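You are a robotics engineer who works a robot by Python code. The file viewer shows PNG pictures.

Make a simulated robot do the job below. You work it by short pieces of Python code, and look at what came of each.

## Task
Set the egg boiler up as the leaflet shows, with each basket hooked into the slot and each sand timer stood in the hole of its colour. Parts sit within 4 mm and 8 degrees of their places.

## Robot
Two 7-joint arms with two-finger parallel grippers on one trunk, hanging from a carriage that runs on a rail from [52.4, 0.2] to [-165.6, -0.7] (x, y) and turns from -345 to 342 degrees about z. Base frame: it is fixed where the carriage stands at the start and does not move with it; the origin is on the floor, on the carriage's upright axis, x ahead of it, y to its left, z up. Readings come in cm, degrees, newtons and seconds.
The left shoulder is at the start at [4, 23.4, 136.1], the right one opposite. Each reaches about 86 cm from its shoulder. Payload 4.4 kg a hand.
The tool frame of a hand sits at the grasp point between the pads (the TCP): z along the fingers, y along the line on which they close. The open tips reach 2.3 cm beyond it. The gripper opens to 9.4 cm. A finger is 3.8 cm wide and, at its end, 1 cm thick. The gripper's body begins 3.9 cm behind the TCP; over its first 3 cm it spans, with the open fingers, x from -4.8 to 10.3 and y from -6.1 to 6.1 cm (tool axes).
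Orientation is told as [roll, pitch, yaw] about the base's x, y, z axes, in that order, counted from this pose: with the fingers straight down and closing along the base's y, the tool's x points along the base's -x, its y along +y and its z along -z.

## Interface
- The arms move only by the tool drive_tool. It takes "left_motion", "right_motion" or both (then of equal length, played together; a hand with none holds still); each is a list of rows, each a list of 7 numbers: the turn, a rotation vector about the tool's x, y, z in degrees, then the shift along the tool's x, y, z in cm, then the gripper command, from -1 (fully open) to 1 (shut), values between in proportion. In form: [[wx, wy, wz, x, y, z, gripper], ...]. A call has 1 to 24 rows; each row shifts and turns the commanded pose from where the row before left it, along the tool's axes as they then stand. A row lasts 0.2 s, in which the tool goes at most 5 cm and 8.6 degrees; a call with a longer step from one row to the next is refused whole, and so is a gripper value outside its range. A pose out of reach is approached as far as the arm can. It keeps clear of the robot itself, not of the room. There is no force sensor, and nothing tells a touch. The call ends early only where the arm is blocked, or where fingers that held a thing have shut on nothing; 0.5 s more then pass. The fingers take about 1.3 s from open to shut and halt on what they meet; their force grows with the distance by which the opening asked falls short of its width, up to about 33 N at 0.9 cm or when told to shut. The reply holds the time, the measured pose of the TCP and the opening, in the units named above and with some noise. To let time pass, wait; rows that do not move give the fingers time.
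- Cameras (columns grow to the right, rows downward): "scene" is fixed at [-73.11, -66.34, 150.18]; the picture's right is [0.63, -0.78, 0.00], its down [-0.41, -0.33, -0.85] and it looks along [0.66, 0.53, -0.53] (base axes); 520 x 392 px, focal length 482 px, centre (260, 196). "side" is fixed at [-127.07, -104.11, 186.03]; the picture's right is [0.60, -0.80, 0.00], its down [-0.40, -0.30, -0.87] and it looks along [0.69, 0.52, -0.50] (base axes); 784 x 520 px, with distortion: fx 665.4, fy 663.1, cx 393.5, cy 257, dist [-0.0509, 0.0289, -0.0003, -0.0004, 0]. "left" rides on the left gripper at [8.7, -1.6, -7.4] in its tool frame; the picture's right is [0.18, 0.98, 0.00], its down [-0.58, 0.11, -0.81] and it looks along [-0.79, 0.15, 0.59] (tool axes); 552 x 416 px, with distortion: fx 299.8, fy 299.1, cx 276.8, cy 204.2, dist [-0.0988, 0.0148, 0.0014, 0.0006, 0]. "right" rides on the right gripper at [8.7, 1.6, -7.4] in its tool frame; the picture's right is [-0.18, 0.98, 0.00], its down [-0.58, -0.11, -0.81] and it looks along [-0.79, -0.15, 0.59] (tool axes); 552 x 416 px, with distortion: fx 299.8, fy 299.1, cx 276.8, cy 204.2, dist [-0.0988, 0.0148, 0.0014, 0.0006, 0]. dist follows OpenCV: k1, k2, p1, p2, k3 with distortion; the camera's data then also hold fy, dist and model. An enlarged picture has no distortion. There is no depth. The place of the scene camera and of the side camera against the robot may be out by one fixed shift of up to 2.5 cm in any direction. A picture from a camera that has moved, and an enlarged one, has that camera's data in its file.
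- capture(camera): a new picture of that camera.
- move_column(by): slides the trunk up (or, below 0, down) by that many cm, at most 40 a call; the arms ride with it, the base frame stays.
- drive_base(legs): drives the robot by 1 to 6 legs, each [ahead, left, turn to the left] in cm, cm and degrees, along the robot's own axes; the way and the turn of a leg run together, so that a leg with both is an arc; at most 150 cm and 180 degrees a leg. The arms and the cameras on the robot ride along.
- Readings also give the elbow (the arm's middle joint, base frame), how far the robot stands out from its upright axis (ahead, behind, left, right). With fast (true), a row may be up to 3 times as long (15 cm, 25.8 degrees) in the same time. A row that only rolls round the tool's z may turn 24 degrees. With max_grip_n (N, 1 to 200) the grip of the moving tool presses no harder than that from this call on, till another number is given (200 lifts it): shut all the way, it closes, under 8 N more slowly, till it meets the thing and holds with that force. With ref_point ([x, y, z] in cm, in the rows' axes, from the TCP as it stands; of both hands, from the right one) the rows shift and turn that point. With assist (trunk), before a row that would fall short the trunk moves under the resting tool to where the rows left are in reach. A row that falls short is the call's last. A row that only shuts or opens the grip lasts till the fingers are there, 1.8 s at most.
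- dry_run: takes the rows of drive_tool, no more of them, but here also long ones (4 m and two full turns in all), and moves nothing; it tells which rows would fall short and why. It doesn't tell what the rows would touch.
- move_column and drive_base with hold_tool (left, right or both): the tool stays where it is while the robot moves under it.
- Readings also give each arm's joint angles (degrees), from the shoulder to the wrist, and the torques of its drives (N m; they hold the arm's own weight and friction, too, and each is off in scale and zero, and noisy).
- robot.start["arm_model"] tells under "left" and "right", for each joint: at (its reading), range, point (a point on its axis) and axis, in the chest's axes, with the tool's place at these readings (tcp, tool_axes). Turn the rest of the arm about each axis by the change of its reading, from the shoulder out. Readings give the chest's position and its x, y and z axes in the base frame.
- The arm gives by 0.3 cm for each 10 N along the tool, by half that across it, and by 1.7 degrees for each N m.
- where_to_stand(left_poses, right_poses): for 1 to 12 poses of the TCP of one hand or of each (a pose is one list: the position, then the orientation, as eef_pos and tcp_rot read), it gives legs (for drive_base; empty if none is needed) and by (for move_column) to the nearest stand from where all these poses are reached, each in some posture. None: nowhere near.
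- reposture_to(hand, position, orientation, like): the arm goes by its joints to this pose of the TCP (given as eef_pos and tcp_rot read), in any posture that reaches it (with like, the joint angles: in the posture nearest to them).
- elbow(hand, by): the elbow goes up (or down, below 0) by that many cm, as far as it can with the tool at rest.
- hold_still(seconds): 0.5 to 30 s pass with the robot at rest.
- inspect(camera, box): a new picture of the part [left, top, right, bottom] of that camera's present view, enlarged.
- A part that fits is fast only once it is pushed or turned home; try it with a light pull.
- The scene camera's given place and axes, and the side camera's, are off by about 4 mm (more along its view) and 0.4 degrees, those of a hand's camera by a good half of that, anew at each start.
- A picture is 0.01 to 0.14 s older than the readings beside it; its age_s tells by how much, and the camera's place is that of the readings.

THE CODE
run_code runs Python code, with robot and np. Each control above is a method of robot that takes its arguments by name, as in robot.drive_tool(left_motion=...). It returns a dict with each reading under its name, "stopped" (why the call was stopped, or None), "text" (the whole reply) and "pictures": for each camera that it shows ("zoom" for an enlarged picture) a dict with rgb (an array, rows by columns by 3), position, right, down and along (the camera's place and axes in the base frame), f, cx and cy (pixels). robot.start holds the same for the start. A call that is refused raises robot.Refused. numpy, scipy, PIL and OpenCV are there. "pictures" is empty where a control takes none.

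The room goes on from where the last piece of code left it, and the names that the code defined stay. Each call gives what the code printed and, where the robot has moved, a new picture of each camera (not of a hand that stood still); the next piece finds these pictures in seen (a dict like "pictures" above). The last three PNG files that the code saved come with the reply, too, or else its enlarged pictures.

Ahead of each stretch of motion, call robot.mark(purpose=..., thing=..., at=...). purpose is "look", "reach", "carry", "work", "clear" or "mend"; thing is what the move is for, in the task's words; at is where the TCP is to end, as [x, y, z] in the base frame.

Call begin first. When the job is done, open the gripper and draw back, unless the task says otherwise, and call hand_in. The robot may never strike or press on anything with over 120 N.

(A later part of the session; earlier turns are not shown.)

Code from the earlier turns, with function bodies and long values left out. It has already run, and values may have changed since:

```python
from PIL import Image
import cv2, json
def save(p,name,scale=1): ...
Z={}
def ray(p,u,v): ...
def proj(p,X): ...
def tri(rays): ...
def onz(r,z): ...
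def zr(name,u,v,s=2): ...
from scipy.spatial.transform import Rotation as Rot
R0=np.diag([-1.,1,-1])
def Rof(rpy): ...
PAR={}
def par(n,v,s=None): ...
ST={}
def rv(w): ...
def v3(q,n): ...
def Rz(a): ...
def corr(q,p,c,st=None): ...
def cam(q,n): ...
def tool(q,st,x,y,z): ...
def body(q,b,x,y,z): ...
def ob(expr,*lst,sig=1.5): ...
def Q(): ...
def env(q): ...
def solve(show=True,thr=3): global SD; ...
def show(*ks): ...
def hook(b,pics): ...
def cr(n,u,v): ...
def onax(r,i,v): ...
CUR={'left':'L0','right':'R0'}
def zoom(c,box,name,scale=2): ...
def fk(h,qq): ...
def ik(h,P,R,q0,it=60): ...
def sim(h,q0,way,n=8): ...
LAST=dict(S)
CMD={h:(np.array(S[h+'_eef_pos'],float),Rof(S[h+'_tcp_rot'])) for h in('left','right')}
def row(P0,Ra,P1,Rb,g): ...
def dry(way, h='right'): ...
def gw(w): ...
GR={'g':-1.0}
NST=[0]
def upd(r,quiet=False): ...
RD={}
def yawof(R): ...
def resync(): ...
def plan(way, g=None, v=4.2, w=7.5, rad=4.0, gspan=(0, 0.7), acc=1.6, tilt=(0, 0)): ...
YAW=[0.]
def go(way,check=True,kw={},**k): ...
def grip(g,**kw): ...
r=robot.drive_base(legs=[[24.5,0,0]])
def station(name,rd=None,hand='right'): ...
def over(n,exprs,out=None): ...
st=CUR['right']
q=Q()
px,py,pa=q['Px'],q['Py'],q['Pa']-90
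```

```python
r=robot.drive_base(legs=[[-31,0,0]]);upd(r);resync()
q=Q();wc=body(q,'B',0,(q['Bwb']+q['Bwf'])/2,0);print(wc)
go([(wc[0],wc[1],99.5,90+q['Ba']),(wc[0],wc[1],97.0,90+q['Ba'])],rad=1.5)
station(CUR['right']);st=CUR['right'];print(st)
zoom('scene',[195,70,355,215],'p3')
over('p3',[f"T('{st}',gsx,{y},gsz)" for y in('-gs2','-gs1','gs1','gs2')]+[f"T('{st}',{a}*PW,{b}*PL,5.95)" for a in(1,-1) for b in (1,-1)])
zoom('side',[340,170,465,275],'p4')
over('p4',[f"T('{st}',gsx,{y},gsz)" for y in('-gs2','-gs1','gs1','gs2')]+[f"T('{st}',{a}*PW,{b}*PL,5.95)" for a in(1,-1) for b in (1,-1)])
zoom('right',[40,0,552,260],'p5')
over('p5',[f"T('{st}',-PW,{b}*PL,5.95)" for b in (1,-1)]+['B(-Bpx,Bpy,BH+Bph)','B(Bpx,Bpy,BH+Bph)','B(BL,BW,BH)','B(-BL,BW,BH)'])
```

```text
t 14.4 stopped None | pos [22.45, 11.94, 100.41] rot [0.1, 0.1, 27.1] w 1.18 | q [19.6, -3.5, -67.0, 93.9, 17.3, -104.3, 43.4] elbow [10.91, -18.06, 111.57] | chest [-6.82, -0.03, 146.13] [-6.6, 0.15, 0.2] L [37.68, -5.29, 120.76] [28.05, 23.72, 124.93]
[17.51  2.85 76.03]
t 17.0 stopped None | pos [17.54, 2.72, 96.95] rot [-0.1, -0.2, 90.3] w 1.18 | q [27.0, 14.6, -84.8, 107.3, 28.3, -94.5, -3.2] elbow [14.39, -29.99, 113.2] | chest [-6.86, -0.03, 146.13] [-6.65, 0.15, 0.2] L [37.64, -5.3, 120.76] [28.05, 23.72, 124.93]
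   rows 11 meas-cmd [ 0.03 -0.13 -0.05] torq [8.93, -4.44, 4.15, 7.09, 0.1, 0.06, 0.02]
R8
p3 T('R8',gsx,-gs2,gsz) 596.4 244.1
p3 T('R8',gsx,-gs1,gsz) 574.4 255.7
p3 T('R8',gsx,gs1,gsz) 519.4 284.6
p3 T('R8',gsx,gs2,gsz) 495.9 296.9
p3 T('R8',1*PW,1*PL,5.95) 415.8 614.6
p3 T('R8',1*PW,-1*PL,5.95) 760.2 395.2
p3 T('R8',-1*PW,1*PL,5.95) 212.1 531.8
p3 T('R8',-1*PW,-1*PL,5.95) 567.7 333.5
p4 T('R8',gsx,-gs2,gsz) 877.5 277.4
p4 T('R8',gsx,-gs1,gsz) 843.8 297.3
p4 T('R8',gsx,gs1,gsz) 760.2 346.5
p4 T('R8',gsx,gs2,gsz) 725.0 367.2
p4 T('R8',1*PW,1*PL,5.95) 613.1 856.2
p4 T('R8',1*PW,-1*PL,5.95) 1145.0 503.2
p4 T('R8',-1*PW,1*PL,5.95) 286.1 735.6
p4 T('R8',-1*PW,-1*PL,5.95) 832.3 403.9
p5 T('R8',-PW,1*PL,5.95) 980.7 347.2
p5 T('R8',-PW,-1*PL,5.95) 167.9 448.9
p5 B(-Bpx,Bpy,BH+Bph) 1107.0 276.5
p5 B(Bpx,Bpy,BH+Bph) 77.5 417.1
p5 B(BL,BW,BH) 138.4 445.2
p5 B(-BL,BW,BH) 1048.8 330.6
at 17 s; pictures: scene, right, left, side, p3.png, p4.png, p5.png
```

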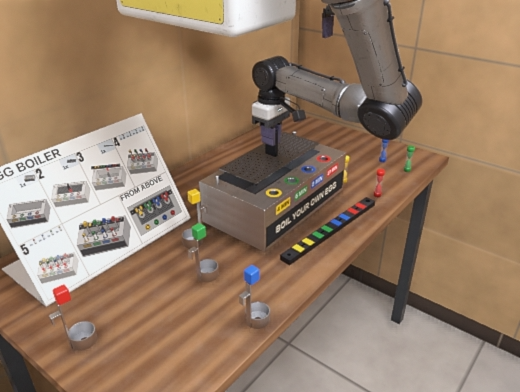

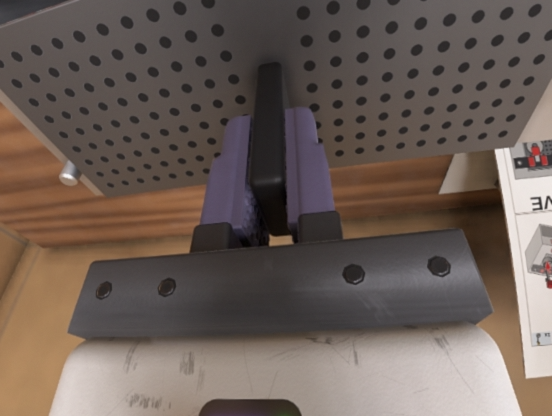

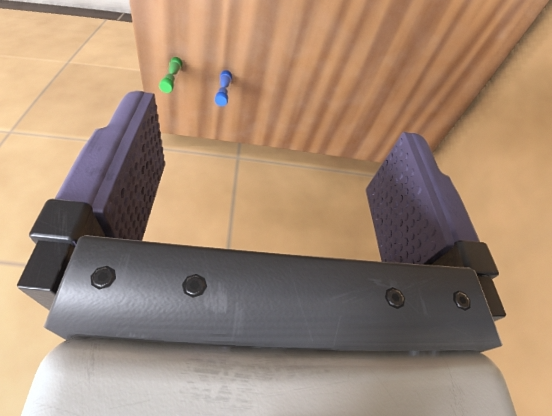

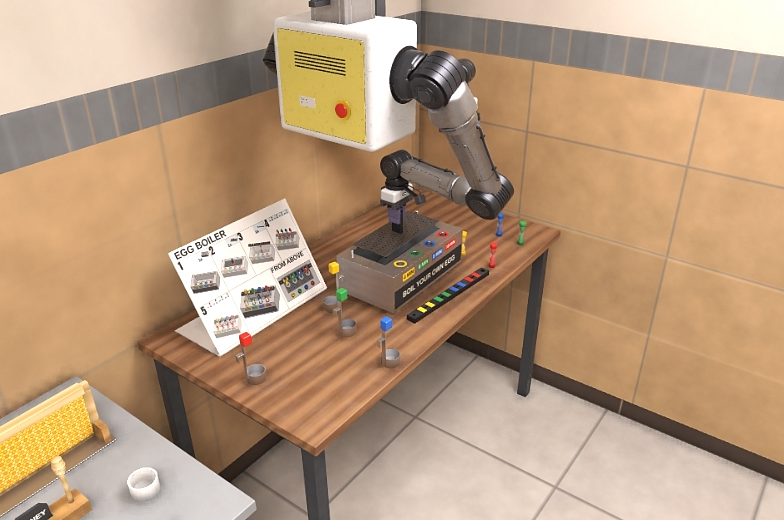

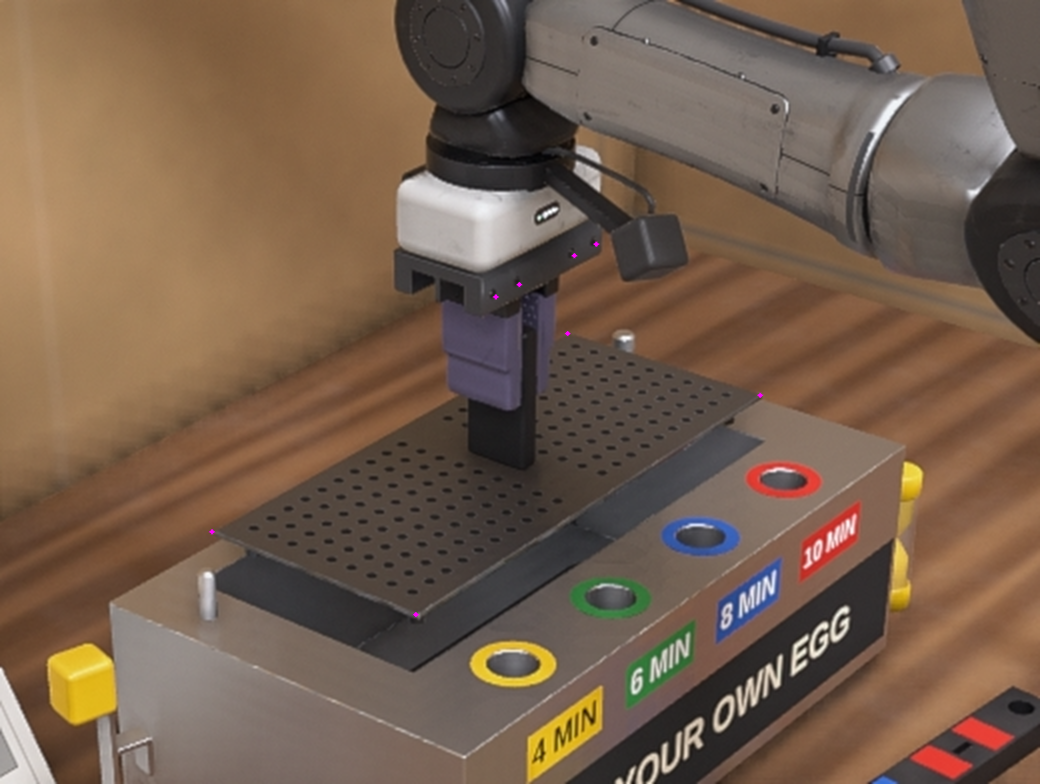

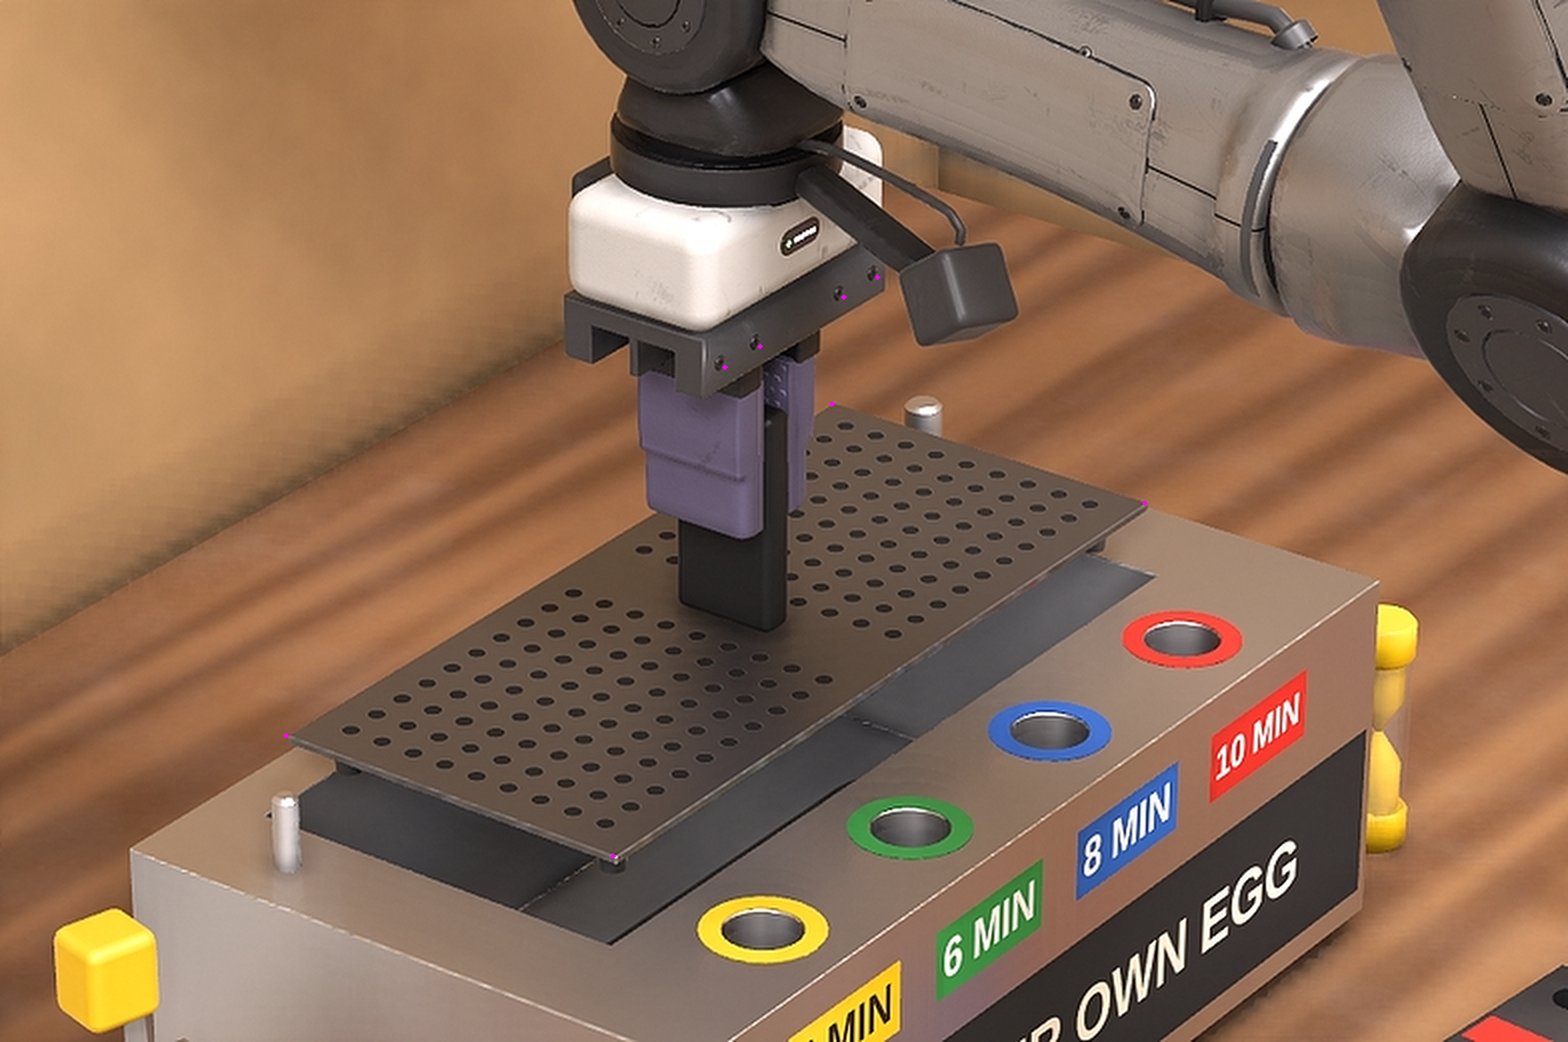

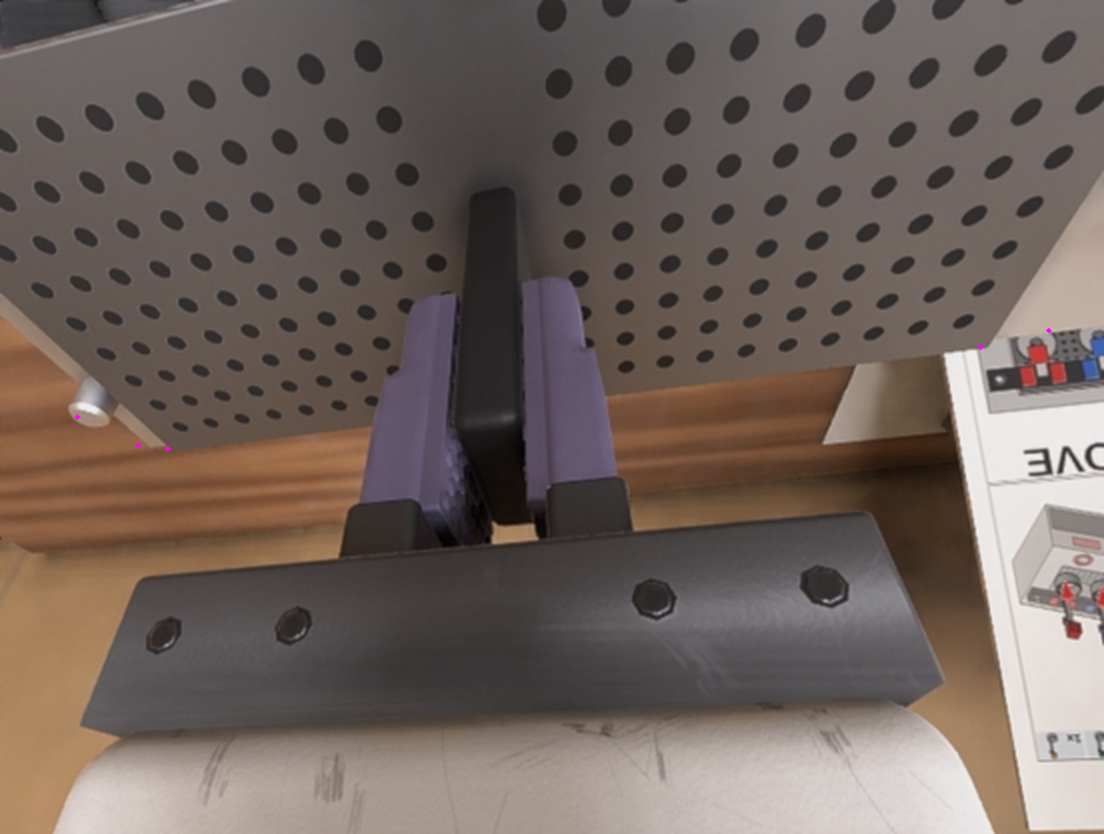

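```python
for k,v in dict(Hx=0,Hy=0,Hz=5.95,Hr0=0,Hr1=0,Hr2=0).items(): par(k,v,.3)
def held(q,st,pre,x,y,z):
    return tool(q,st,*(np.array([q[pre+'x'],q[pre+'y'],q[pre+'z']])+rv(v3(q,pre+'r'))@np.array([x,y,z])))
_env=env
def env(q):
    e=_env(q);e['HD']=lambda st,pre,x,y,z:held(q,st,pre,x,y,z);return e
ob("HD('R8','H',PW,PL,0)",('p3',416,614),('p4',612,856))
ob("HD('R8','H',PW,-PL,0)",('p3',759,395),('p4',1144,503))
ob("HD('R8','H',-PW,PL,0)",('p3',213,532),('p4',288,736),('p5',989,345))
ob("HD('R8','H',-PW,-PL,0)",('p3',567,333),('p4',831,403),('p5',171,449))
ob("T('R8',gsx,-gs2,gsz)",('p4',874,273));ob("T('R8',gsx,-gs1,gsz)",('p4',839,293));ob("T('R8',gsx,gs1,gsz)",('p4',755,342));ob("T('R8',gsx,gs2,gsz)",('p4',720,363))
ob('B(Bpx,Bpy,BH+Bph)',('p5',88,415),('p4',924,403));ob('B(BL,BW,BH)',('p5',149,447),sig=2)
solve();show('H','R8','zt','B','right','sh')
station(CUR['left'],RD[CUR['right']],'left')
zoom('right',[30,130,140,215],'p6');over('p6',['B(Bpx,Bpy,BH+Bph)','B(BL,BW,BH)',"HD('R8','H',-PW,-PL,0)"])
zoom('left',[135,35,255,125],'p7');over('p7',['W(tbx,tby,zt+tH)','W(tgx,tgy,zt+tH)','W(tbx,tby,zt+tH/2)','W(tgx,tgy,zt+tH/2)'])
```

```text
rms 0.6685681046917754
  out W(tbx,tby,zt+tH) ('h3', 864, 695) [4.67 3.  ]
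  out B(Bpx,Bpy,BH+Bph) ('p5', 88, 415) [-5.33 -0.01]
right_p0=0.16±0.02; right_r0=0.09±0.10; right_p1=0.10±0.06; right_r1=-0.10±0.09; right_p2=-0.01±0.06; right_r2=0.07±0.07; sh0=-0.70±0.46; sh1=-1.07±0.40; sh2=-0.54±0.38; zt=76.06±0.12; Bx=17.42±0.11; By=0.75±0.10; Ba=0.37±0.11; BL=18.62±0.05; BW=10.55±0.03; BH=12.30±0.04; Bwl=14.66±0.04; Bwb=8.53±0.04; Bwf=-4.57±0.03; Bwz=3.24±0.04; Bhy=-7.67±0.03; Bhs=7.56±0.02; Bpx=16.56±0.04; Bpy=6.05±0.03; Bph=2.41±0.03; R8_p0=0.05±0.07; R8_r0=-0.10±0.09; R8_p1=0.04±0.07; R8_r1=-0.09±0.08; R8_p2=0.05±0.06; R8_r2=-0.11±0.09; Hx=0.09±0.05; Hy=0.10±0.05; Hz=5.98±0.08; Hr0=-0.09±0.11; Hr1=-0.19±0.18; Hr2=-0.27±0.13
p6 B(Bpx,Bpy,BH+Bph) 382.4 492.2
p6 B(BL,BW,BH) 658.4 626.6
p6 HD('R8','H',-PW,-PL,0) 789.3 643.9
p7 W(tbx,tby,zt+tH) 803.9 609.2
p7 W(tgx,tgy,zt+tH) 321.1 478.7
p7 W(tbx,tby,zt+tH/2) 825.9 489.0
p7 W(tgx,tgy,zt+tH/2) 368.1 359.5
at 17 s; pictures: p6.png, p7.png
```

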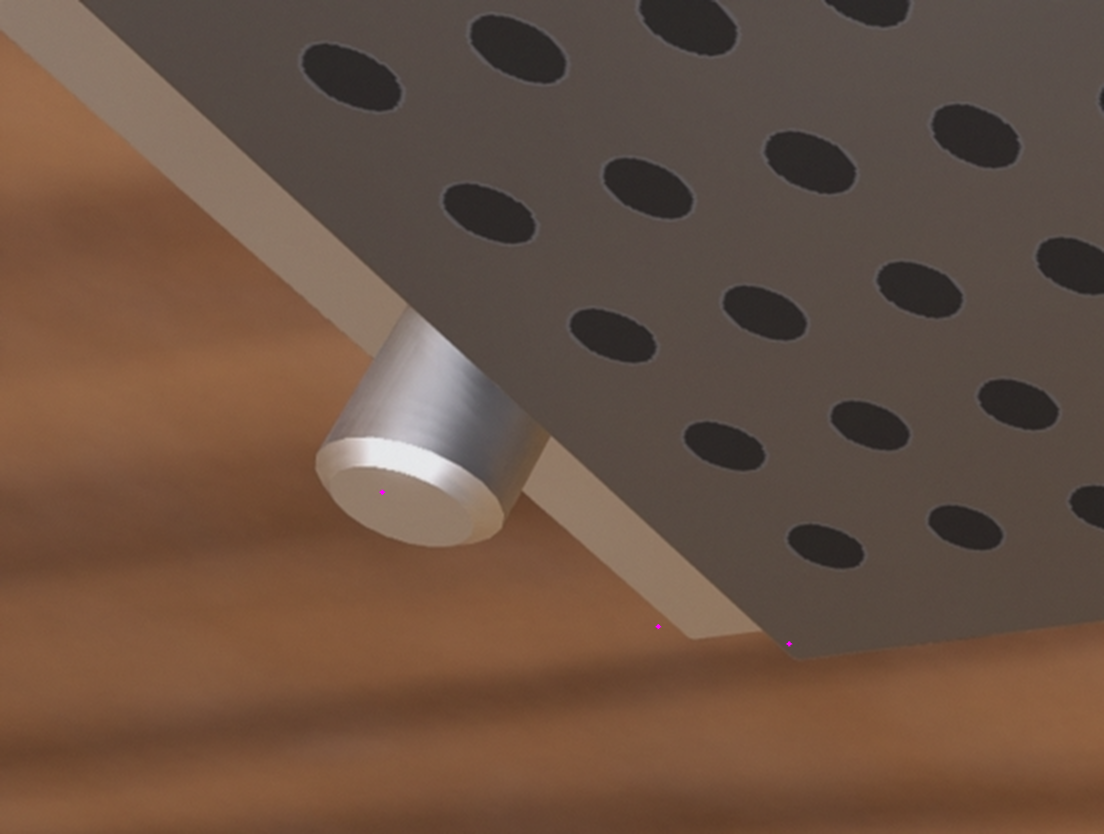

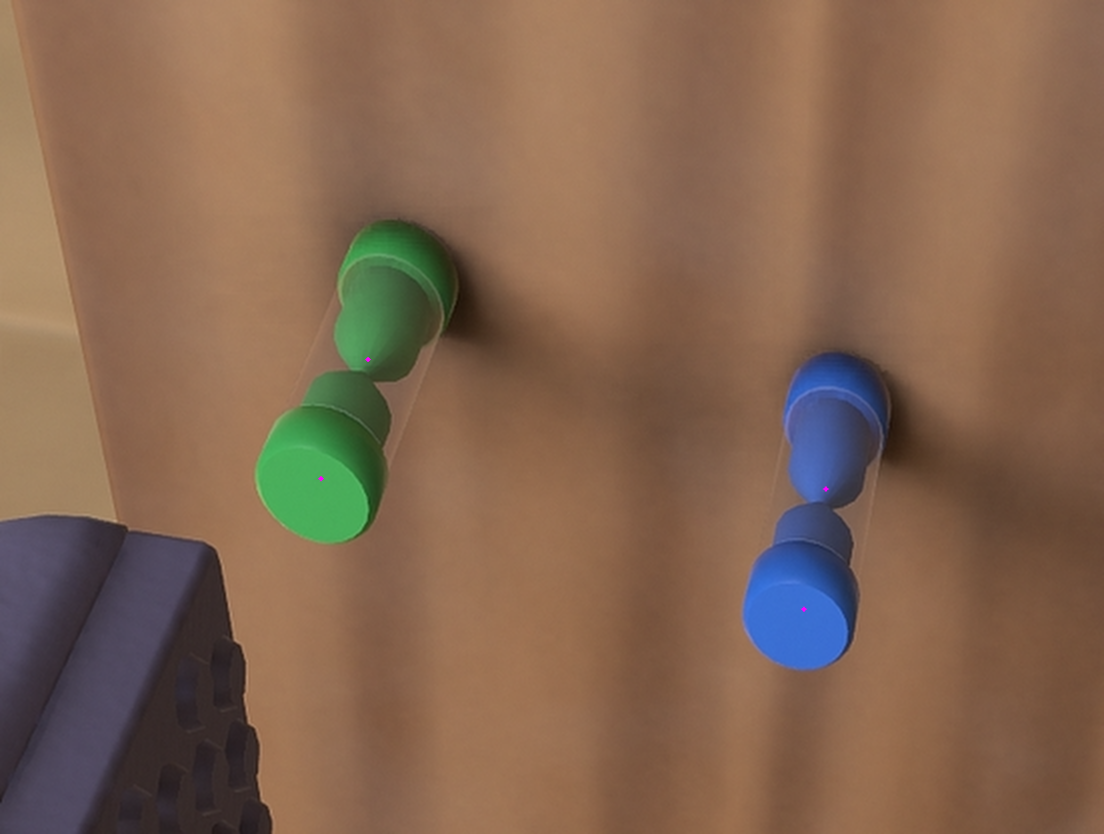

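```python
ob('B(Bpx,Bpy,BH+Bph)',('p6',401,507),sig=2.5);ob('B(BL,BW,BH)',('p6',692,640),sig=2.5);ob("HD('R8','H',-PW,-PL,0)",('p6',796,660),sig=2.5)
ob('W(tbx,tby,zt+tH)',('p7',799,626),sig=2);ob('W(tgx,tgy,zt+tH)',('p7',316,494),sig=2);ob('W(tbx,tby,zt+tH/2)',('p7',823,502),sig=3);ob('W(tgx,tgy,zt+tH/2)',('p7',363,372),sig=3)
def rel():
    q=Q();c=held(q,'R8','H',0,0,0);e=held(q,'R8','H',0,-1,0)-c
    print('plate in boiler',Rz(-q['Ba'])@(c-body(q,'B',0,(q['Bwb']+q['Bwf'])/2,0)),'yaw',np.degrees(np.arctan2(e[1],e[0]))-q['Ba'])
solve();rel();show('R0','R3','R8','L0','L8','zt','B')
_corr=corr
for c in('scene','side','left','right'): par(c+'_f',0,.6)
def corr(q,p,c,st=None):
    o=_corr(q,p,c,st);k=1+q[c+'_f']/100;o['f']=p['f']*k
    if 'fy' in p:o['fy']=p['fy']*k
    return o
solve();rel();show('R0','R3','R8','L0','L8','zt','B');show('scene','side','left','right','H','g')
```

```text
rms 0.7037521966190635
  out W(tbx,tby,zt+tH) ('h3', 864, 695) [5.45 3.23]
  out B(BL,BW,BH) ('p6', 692, 640) [-9.37 -0.74]
plate in boiler [ 0.28  0.06 14.89] yaw -0.01684511798312266
L0_p0=-0.02±0.06; L0_r0=-0.01±0.06; L0_p1=0.04±0.05; L0_r1=-0.08±0.07; L0_p2=-0.01±0.05; L0_r2=-0.02±0.07; R0_p0=0.05±0.07; R0_r0=0.12±0.07; R0_p1=-0.11±0.08; R0_r1=-0.19±0.10; R0_p2=0.02±0.05; R0_r2=0.12±0.08; zt=76.10±0.12; Bx=17.33±0.10; By=0.70±0.09; Ba=0.42±0.11; BL=18.60±0.05; BW=10.57±0.03; BH=12.32±0.04; Bwl=14.66±0.04; Bwb=8.52±0.04; Bwf=-4.59±0.03; Bwz=3.27±0.04; Bhy=-7.69±0.03; Bhs=7.56±0.02; Bpx=16.57±0.04; Bpy=6.02±0.03; Bph=2.43±0.03; R3_p0=-0.04±0.06; R3_r0=-0.02±0.07; R3_p1=0.01±0.06; R3_r1=0.04±0.08; R3_p2=0.04±0.05; R3_r2=0.03±0.07; R8_p0=0.11±0.08; R8_r0=-0.15±0.10; R8_p1=0.04±0.07; R8_r1=-0.11±0.08; R8_p2=0.04±0.06; R8_r2=-0.33±0.12; L8_p0=-0.09±0.08; L8_r0=0.02±0.07; L8_p1=0.02±0.06; L8_r1=0.08±0.08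; L8_p2=-0.09±0.08; L8_r2=0.01±0.08
rms 0.6795185318450611
  out W(tbx,tby,zt+tH) ('h3', 864, 695) [4.83 3.  ]
plate in boiler [ 0.22  0.01 14.91] yaw -0.010857851980305977
L0_p0=-0.02±0.06; L0_r0=-0.01±0.06; L0_p1=0.04±0.05; L0_r1=-0.07±0.07; L0_p2=-0.01±0.05; L0_r2=-0.03±0.07; R0_p0=0.06±0.07; R0_r0=0.03±0.07; R0_p1=-0.11±0.08; R0_r1=-0.18±0.10; R0_p2=0.01±0.05; R0_r2=0.00±0.07; zt=76.15±0.12; Bx=17.32±0.10; By=0.67±0.09; Ba=0.44±0.11; BL=18.59±0.05; BW=10.55±0.03; BH=12.30±0.04; Bwl=14.65±0.04; Bwb=8.51±0.04; Bwf=-4.59±0.03; Bwz=3.27±0.04; Bhy=-7.68±0.03; Bhs=7.55±0.02; Bpx=16.56±0.04; Bpy=6.01±0.03; Bph=2.43±0.03; R3_p0=-0.04±0.07; R3_r0=-0.03±0.07; R3_p1=0.00±0.06; R3_r1=0.05±0.08; R3_p2=0.04±0.05; R3_r2=0.05±0.08; R8_p0=0.08±0.08; R8_r0=-0.13±0.09; R8_p1=0.03±0.07; R8_r1=-0.02±0.07; R8_p2=0.04±0.06; R8_r2=-0.12±0.09; L8_p0=-0.08±0.08; L8_r0=0.03±0.07; L8_p1=0.03±0.06; L8_r1=0.07±0.08; L8_p2=-0.08±0.08; L8_r2=0.01±0.08
scene_p0=0.03±0.28; scene_r0=0.21±0.05; scene_p1=-0.20±0.29; scene_r1=-0.33±0.08; scene_p2=-0.10±0.48; scene_r2=0.09±0.06; side_p0=0.03±0.29; side_r0=0.24±0.04; side_p1=0.34±0.30; side_r1=-0.16±0.08; side_p2=-0.20±0.52; side_r2=0.13±0.06; left_p0=-0.10±0.02; left_r0=0.09±0.09; left_p1=-0.10±0.06; left_r1=-0.02±0.10; left_p2=0.41±0.07; left_r2=0.12±0.08; right_p0=0.19±0.02; right_r0=0.20±0.10; right_p1=0.13±0.06; right_r1=-0.26±0.09; right_p2=0.12±0.07; right_r2=0.16±0.07; gsx=2.61±0.04; gsz=-4.84±0.08; gs1=2.17±0.01; gs2=3.95±0.02; gfx=1.86±0.03; gfy=4.80±0.02; gfz=2.28±0.07; Hx=0.11±0.05; Hy=0.10±0.05; Hz=5.93±0.09; Hr0=0.07±0.11; Hr1=-0.38±0.19; Hr2=-0.25±0.13; scene_f=0.26±0.29; side_f=0.12±0.35; left_f=-0.45±0.30; right_f=-1.31±0.29
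at 17 s; pictures: none, as the robot has not moved
```

```python
P=CMD['right'][0].copy();a=YAW[0]
x,y=P[0]-.25,P[1]-.03
go([(x,y,P[2]-.8,a),(x,y,P[2]-10.3,a)],v=1.6,rad=.4)
zoom('right',[0,0,552,300],'p8')
```

```text
t 18.8 stopped stopped in row 7 (right hand): the arm was blocked; the commanded pose is now the measured one | pos [17.46, 3.27, 92.79] rot [-0.1, -0.3, 90.6] w 1.18 | q [25.2, 13.5, -86.0, 100.0, 26.1, -88.3, -5.3] elbow [13.41, -29.17, 112.49] | chest [-6.79, -0.04, 146.1] [-6.64, 0.15, 0.2] L [37.87, -5.42, 120.51] [27.8, 22.92, 125.11]
   rows 9 meas-cmd [0.2  0.45 6.09] torq [8.66, -6.26, 3.67, 6.96, 0.41, 0.17, -0.01]
time: 18.8
left_eef_pos: [37.87, -5.42, 120.51]
left_tcp_rot: [0.1, 0.0, 0.3]
left_width: 9.39
left_joint angles: [53.0, 4.0, -61.8, 98.2, 53.0, -115.0, 76.2]
left_joint torques: [18.27, -4.41, 7.22, 5.57, 0.21, -0.17, -0.04]
left_elbow: [27.8, 22.92, 125.11]
right_eef_pos: [17.46, 3.27, 92.79]
right_tcp_rot: [-0.1, -0.3, 90.6]
right_width: 1.18
right_joint angles: [25.2, 13.5, -86.0, 100.0, 26.1, -88.3, -5.3]
right_joint torques: [8.66, -6.26, 3.67, 6.96, 0.41, 0.17, -0.01]
right_elbow: [13.41, -29.17, 112.49]
right joints allow a turn about the tool's z of: [180.0, -210.0]
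trunk travel left (down, up): [-59.9, 17.1]
robot x, y, heading: [-6.64, 0.15, 0.2]
stands out: [49.4, 9.4, 30.7, 34.8]
chest position: [-6.79, -0.04, 146.1]
chest axes: [[1.0, 0.0041, 0.0008], [-0.0041, 1.0, -0.0001], [-0.0008, 0.0001, 1.0]]
stopped in row 7 (right hand): the arm was blocked; the commanded pose is now the measured one
Traceback (most recent call last):
  File "code26", line 4, in <module>
    go([(x,y,P[2]-.8,a),(x,y,P[2]-10.3,a)],v=1.6,rad=.4)
    ~~^^^^^^^^^^^^^^^^^^^^^^^^^^^^^^^^^^^^^^^^^^^^^^^^^^
  File "code20", line 46, in go
    if r['stopped']: print(r['text']);resync();raise RuntimeError(r['stopped'])
                                               ^^^^^^^^^^^^^^^^^^^^^^^^^^^^^^^^
RuntimeError: stopped in row 7 (right hand): the arm was blocked; the commanded pose is now the measured one
at 19 s; pictures: scene, right, side
```

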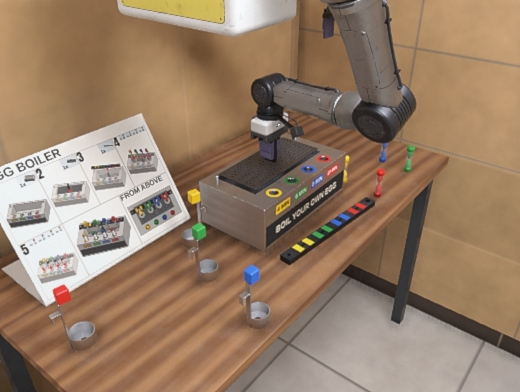

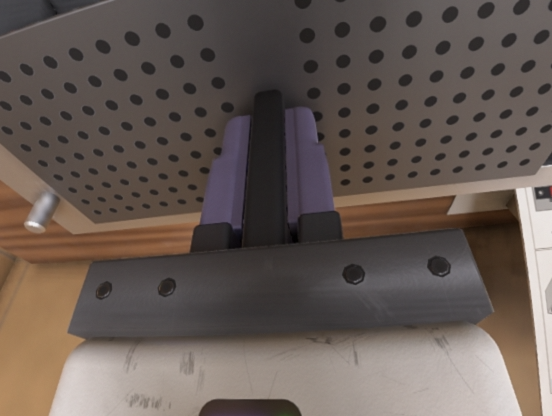

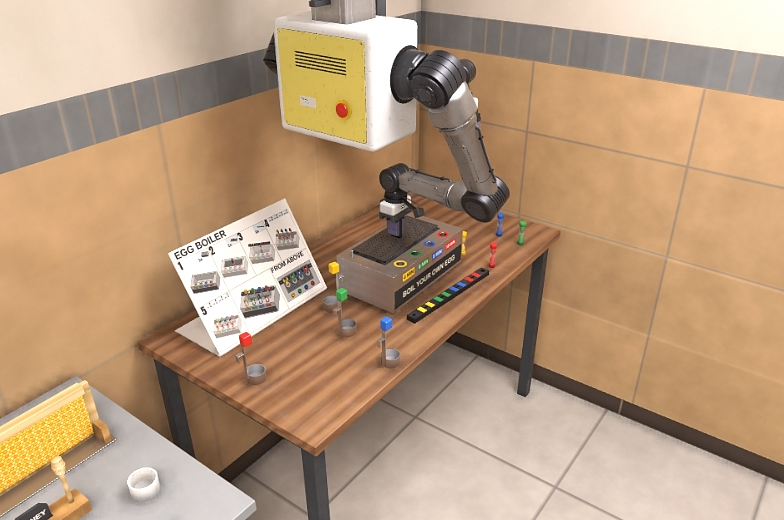

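```python
station(CUR['right']);st=CUR['right'];print(st)
wl=['B(Bwl,Bwb,BH)','B(-Bwl,Bwb,BH)','B(Bwl,Bwf,BH)','B(-Bwl,Bwf,BH)','B(Bpx,Bpy,BH+Bph)','B(-Bpx,Bpy,BH+Bph)','B(BL,BW,BH)','B(-BL,BW,BH)','B(BL,-BW,BH)']
zoom('side',[340,180,465,280],'q1');over('q1',wl+[f"T('{st}',gsx,{y},gsz)" for y in('-gs2','-gs1','gs1','gs2')])
zoom('scene',[200,110,345,210],'q2');over('q2',wl+[f"T('{st}',gsx,{y},gsz)" for y in('-gs2','-gs1','gs1','gs2')])
zoom('right',[0,110,200,260],'q3');over('q3',[wl[0],wl[4],wl[6]])
```

```text
R9
q1 B(Bwl,Bwb,BH) 829.4 388.7
q1 B(-Bwl,Bwb,BH) 238.9 752.5
q1 B(Bwl,Bwf,BH) 1176.3 499.5
q1 B(-Bwl,Bwf,BH) 601.9 888.0
q1 B(Bpx,Bpy,BH+Bph) 929.5 318.5
q1 B(-Bpx,Bpy,BH+Bph) 260.8 729.4
q1 B(BL,BW,BH) 848.7 328.7
q1 B(-BL,BW,BH) 95.5 786.3
q1 B(BL,-BW,BH) 1409.6 504.4
q1 T('R9',gsx,-gs2,gsz) 860.2 311.9
q1 T('R9',gsx,-gs1,gsz) 825.1 333.4
q1 T('R9',gsx,gs1,gsz) 738.0 386.8
q1 T('R9',gsx,gs2,gsz) 701.3 409.2
q2 B(Bwl,Bwb,BH) 596.4 242.8
q2 B(-Bwl,Bwb,BH) 112.5 519.4
q2 B(Bwl,Bwf,BH) 865.1 330.5
q2 B(-Bwl,Bwf,BH) 397.1 638.0
q2 B(Bpx,Bpy,BH+Bph) 674.4 189.2
q2 B(-Bpx,Bpy,BH+Bph) 124.1 502.0
q2 B(BL,BW,BH) 612.4 198.9
q2 B(-BL,BW,BH) -6.0 545.3
q2 B(BL,-BW,BH) 1048.5 337.1
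q2 T('R9',gsx,-gs2,gsz) 620.0 173.4
q2 T('R9',gsx,-gs1,gsz) 591.2 189.4
q2 T('R9',gsx,gs1,gsz) 519.2 229.7
q2 T('R9',gsx,gs2,gsz) 488.6 246.9
q3 B(Bwl,Bwb,BH) 568.5 568.3
q3 B(Bpx,Bpy,BH+Bph) 221.9 633.9
q3 B(BL,BW,BH) 440.8 663.3
at 19 s; pictures: q1.png, q2.png, q3.png
```

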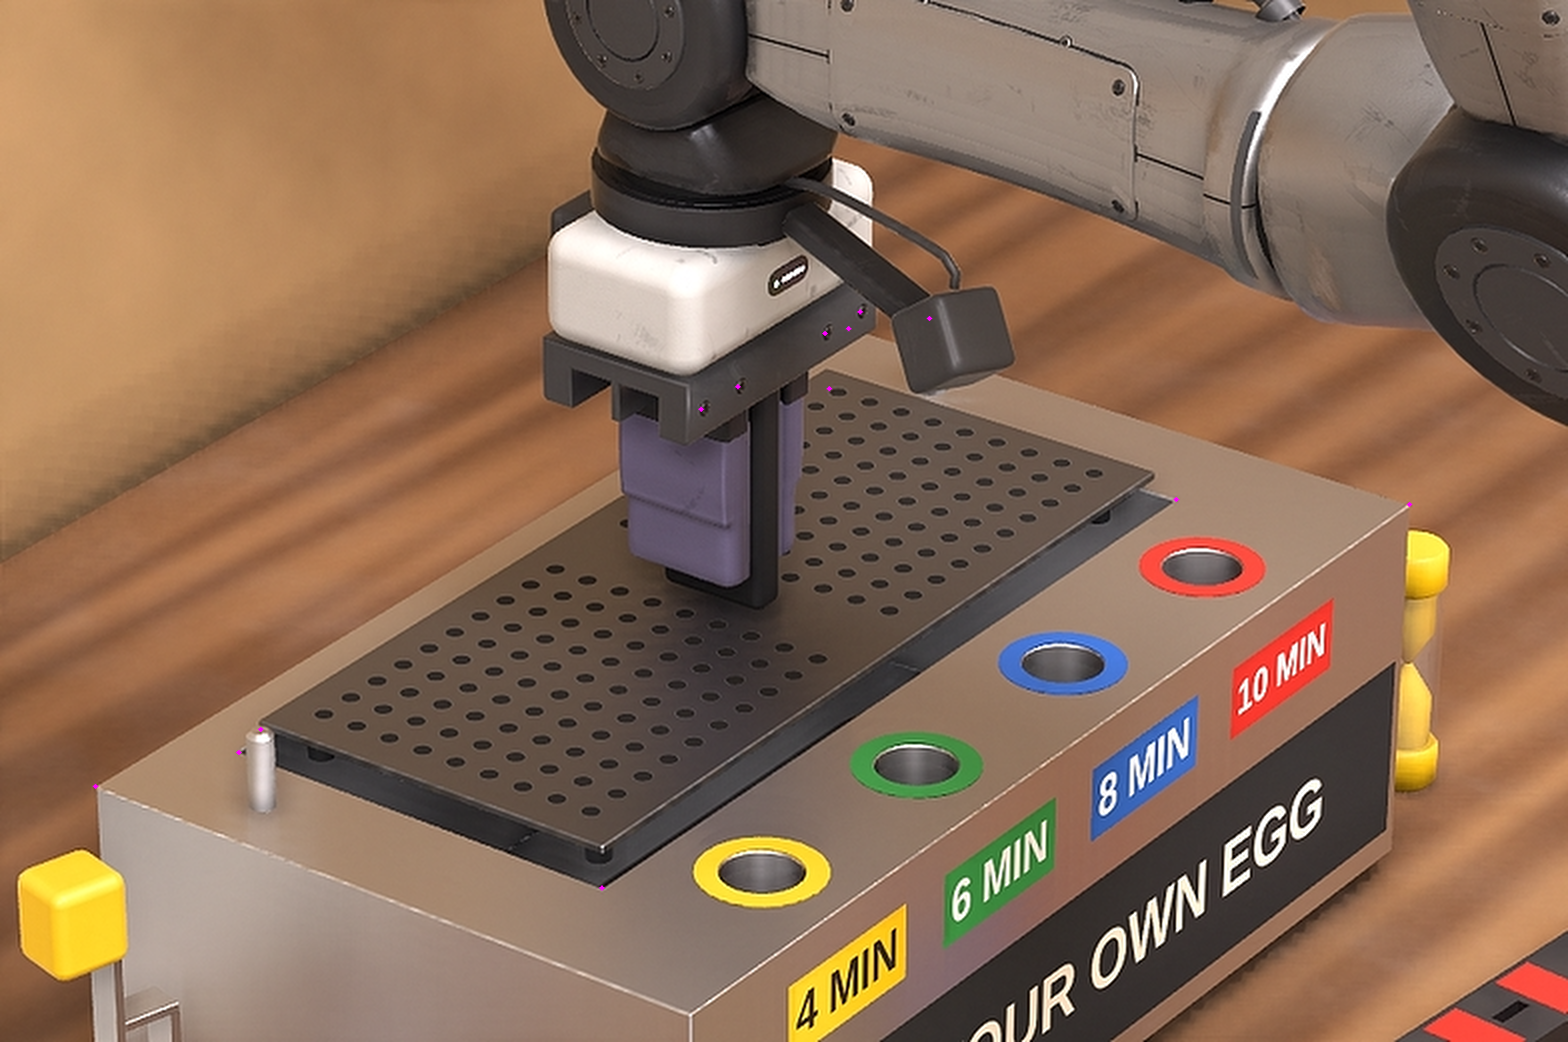

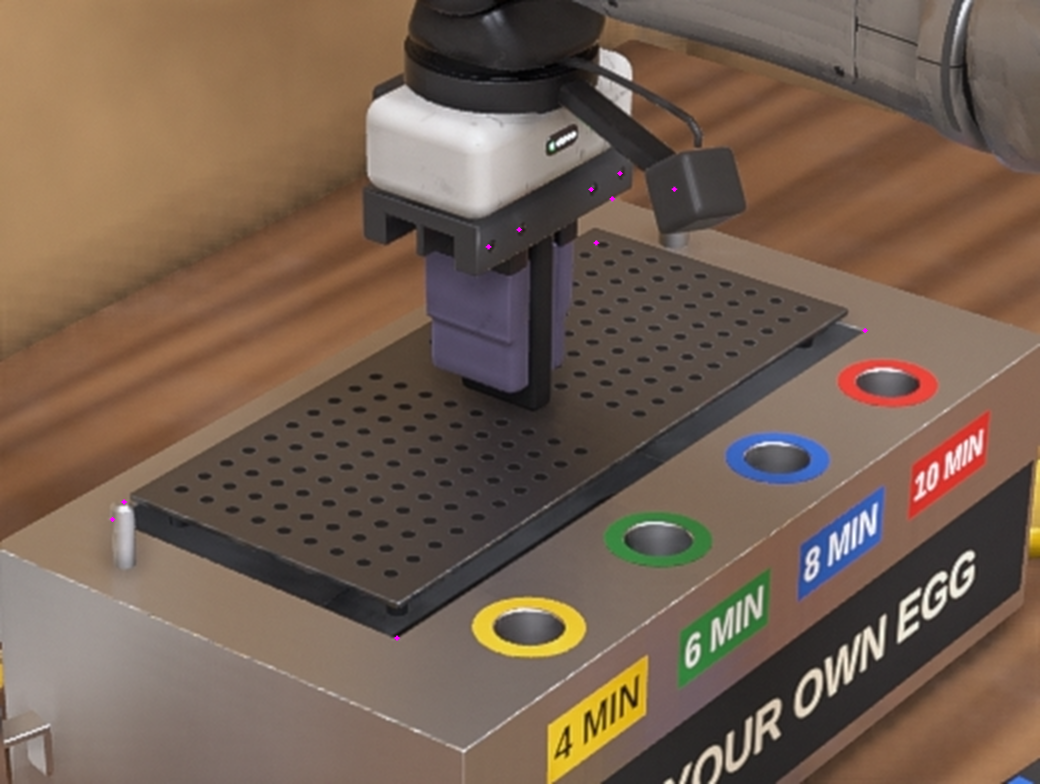

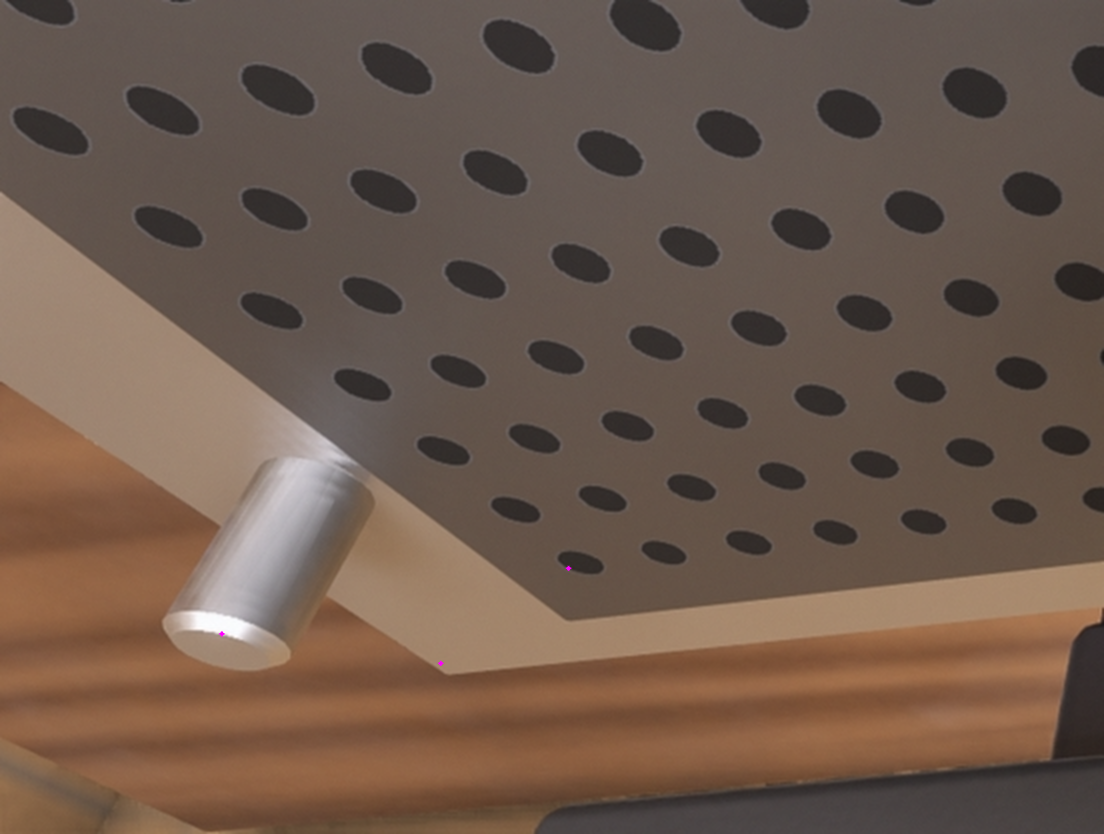

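```python
zoom('right',[0,0,270,230],'q4',0);zoom('right',[290,0,552,230],'q5',2)
def blobs(n,amin=12,amax=3000,k=41,thr=.72):
    g=cv2.cvtColor(Z[n]['rgb'].astype(np.uint8),cv2.COLOR_RGB2GRAY)
    g=cv2.GaussianBlur(g,(0,0),.7).astype(np.float32)
    bg=cv2.GaussianBlur(cv2.morphologyEx(g,cv2.MORPH_CLOSE,cv2.getStructuringElement(cv2.MORPH_ELLIPSE,(k,k))),(0,0),2)
    m=(g<bg*thr).astype(np.uint8);nn,lab,stt,cen=cv2.connectedComponentsWithStats(m);out=[]
    for i in range(1,nn):
        x,y,w,h,a=stt[i]
        if a<amin or a>amax or x==0 or y==0 or x+w>=g.shape[1] or y+h>=g.shape[0]: continue
        yy,xx=np.nonzero(lab==i);C=np.cov(xx,yy)
        if abs(4*np.pi*np.sqrt(max(np.linalg.det(C),0))/a-1)>.08: continue
        out.append((cen[i]+.5)*2)
    return np.array(out)
# grid in plate axes from the left camera's picture, by homography on the corners
q=Q();Hm=cv2.getPerspectiveTransform(np.float32([(62,319),(144,615),(924,427),(1049,15)]),np.float32([(-q['PL'],q['PW']),(-q['PL'],-q['PW']),(q['PL'],-q['PW']),(q['PL'],q['PW'])]))
b=blobs('h1',k=21);g=cv2.perspectiveTransform(b[None].astype(np.float32),Hm)[0]
def clus(v):
    v=np.sort(v);return np.array([c.mean() for c in np.split(v,np.nonzero(np.diff(v)>.4)[0]+1)])
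print(len(b),clus(g[:,0]),clus(g[:,1]))
for k,v in dict(Jx=0.3,Jy=0.1,Jz=3.5,Jr0=0,Jr1=0,Jr2=0).items(): par(k,v,1.5)
ob("HD('R9','J',PW,PL,0)",('q1',600,846),('q2',398,602))
ob("HD('R9','J',PW,-PL,0)",('q1',1153,473),('q2',848,309))
ob("HD('R9','J',-PW,PL,0)",('q1',258,721),('q2',128,495))
ob("HD('R9','J',-PW,-PL,0)",('q1',825,370),('q2',594,228),('q3',568,621))
ob("T('R9',gsx,-gs2,gsz)",('q1',862,310));ob("T('R9',gsx,-gs1,gsz)",('q1',827,332));ob("T('R9',gsx,gs1,gsz)",('q1',740,385));ob("T('R9',gsx,gs2,gsz)",('q1',703,408))
ob('B(Bpx,Bpy,BH+Bph)',('q3',222,649),sig=2);ob('B(BL,BW,BH)',('q3',450,675),sig=2)
solve();show('J','R9','R8','B','right')
def rel(st,pre):
    q=Q();c=held(q,st,pre,0,0,0);e=held(q,st,pre,0,-1,0)-c;O=body(q,'B',0,(q['Bwb']+q['Bwf'])/2,q['BH'])
    print('plate in boiler',Rz(-q['Ba'])@(c-O),'yaw',np.degrees(np.arctan2(e[1],e[0]))-q['Ba'],'well',q['Bwl'],(q['Bwb']-q['Bwf'])/2)
    print([Rz(-q['Ba'])@(held(q,st,pre,a*q['PW'],b*q['PL'],0)-O) for a in(1,-1) for b in(1,-1)])
rel('R8','H');rel('R9','J')
for k,d in RD.items():
    p,R,_,_=fk('right',d['right_joint angles']);A=np.array(d['chest axes']).T
    print(k,A@p+np.array(d['chest position'])-np.array(d['right_eef_pos']),d['chest axes'],d['left_eef_pos'])
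```

```text
177 [-12.91 -11.67 -10.43  -9.2   -7.96  -6.71  -5.49  -4.25  -3.01  -1.78   1.93   3.14   4.37   5.6    6.83   8.05   9.28  10.5   11.72  12.95] [-4.86 -3.66 -2.46 -1.26 -0.06  1.14  2.34  3.55  4.75]
rms 0.6915393763576102
  out W(tbx,tby,zt+tH) ('h3', 864, 695) [5.41 3.2 ]
right_p0=0.19±0.02; right_r0=0.31±0.10; right_p1=0.14±0.06; right_r1=-0.23±0.09; right_p2=0.11±0.07; right_r2=0.23±0.07; Bx=17.18±0.10; By=0.59±0.09; Ba=0.50±0.10; BL=18.58±0.05; BW=10.55±0.03; BH=12.30±0.04; Bwl=14.65±0.04; Bwb=8.50±0.04; Bwf=-4.59±0.03; Bwz=3.28±0.04; Bhy=-7.68±0.03; Bhs=7.55±0.02; Bpx=16.56±0.04; Bpy=6.00±0.03; Bph=2.46±0.02; R8_p0=0.07±0.07; R8_r0=-0.07±0.08; R8_p1=0.04±0.06; R8_r1=-0.08±0.07; R8_p2=0.05±0.05; R8_r2=-0.06±0.07; right_f=-1.24±0.26; R9_p0=0.05±0.07; R9_r0=-0.09±0.09; R9_p1=-0.02±0.06; R9_r1=0.15±0.09; R9_p2=-0.04±0.05; R9_r2=-0.07±0.07; Jx=0.48±0.15; Jy=0.16±0.18; Jz=3.39±0.15; Jr0=0.01±0.13; Jr1=0.13±0.20; Jr2=-0.33±0.13
plate in boiler [0.35 0.1  2.53] yaw -0.03645652479861883 well 14.650576129116974 6.546310896746217
[array([-13.84,  -6.03,   2.43]), array([14.53, -6.04,  2.53]), array([-13.83,   6.25,   2.53]), array([14.54,  6.23,  2.62])]
plate in boiler [0.19 0.24 0.84] yaw 0.3568526518647094 well 14.650576129116974 6.546310896746217
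[array([-13.96,  -5.99,   0.84]), array([14.41, -5.81,  0.82]), array([-14.03,   6.29,   0.85]), array([14.33,  6.46,  0.84])]
R1 [-0.06  0.17  0.2 ] [[1.0, 0.0, 0.0], [0.0, 1.0, 0.0], [0.0, 0.0, 1.0]] [44.49, -5.47, 120.72]
R2 [-0.07 -0.14  0.02] [[1.0, 0.0024, 0.0001], [-0.0024, 1.0, 0.0], [-0.0001, 0.0, 1.0]] [68.85, -5.25, 120.63]
R3 [-0.01 -0.05  0.07] [[1.0, 0.0024, -0.0001], [-0.0024, 1.0, -0.0001], [0.0001, 0.0001, 1.0]] [68.9, -5.27, 120.64]
R4 [-0.02  0.06  0.07] [[1.0, 0.0024, 0.0], [-0.0024, 1.0, 0.0001], [0.0, -0.0001, 1.0]] [68.78, -5.38, 120.67]
R5 [-0.09  0.02 -0.01] [[1.0, 0.0024, 0.0], [-0.0024, 1.0, 0.0], [0.0, 0.0, 1.0]] [68.78, -5.38, 120.67]
R6 [-0.16 -0.08  0.06] [[1.0, 0.0024, -0.0001], [-0.0024, 1.0, 0.0], [0.0001, 0.0, 1.0]] [68.77, -5.38, 120.67]
R7 [-0.01 -0.03  0.03] [[1.0, 0.004, -0.0002], [-0.004, 1.0, 0.0], [0.0002, 0.0, 1.0]] [37.68, -5.29, 120.76]
R8 [-0.07  0.07  0.04] [[1.0, 0.004, 0.0], [-0.004, 1.0, 0.0], [0.0, 0.0, 1.0]] [37.64, -5.3, 120.76]
R9 [ 0.   -0.08 -0.03] [[1.0, 0.0041, 0.0008], [-0.0041, 1.0, -0.0001], [-0.0008, 0.0001, 1.0]] [37.87, -5.42, 120.51]
at 19 s; pictures: q5.png
```

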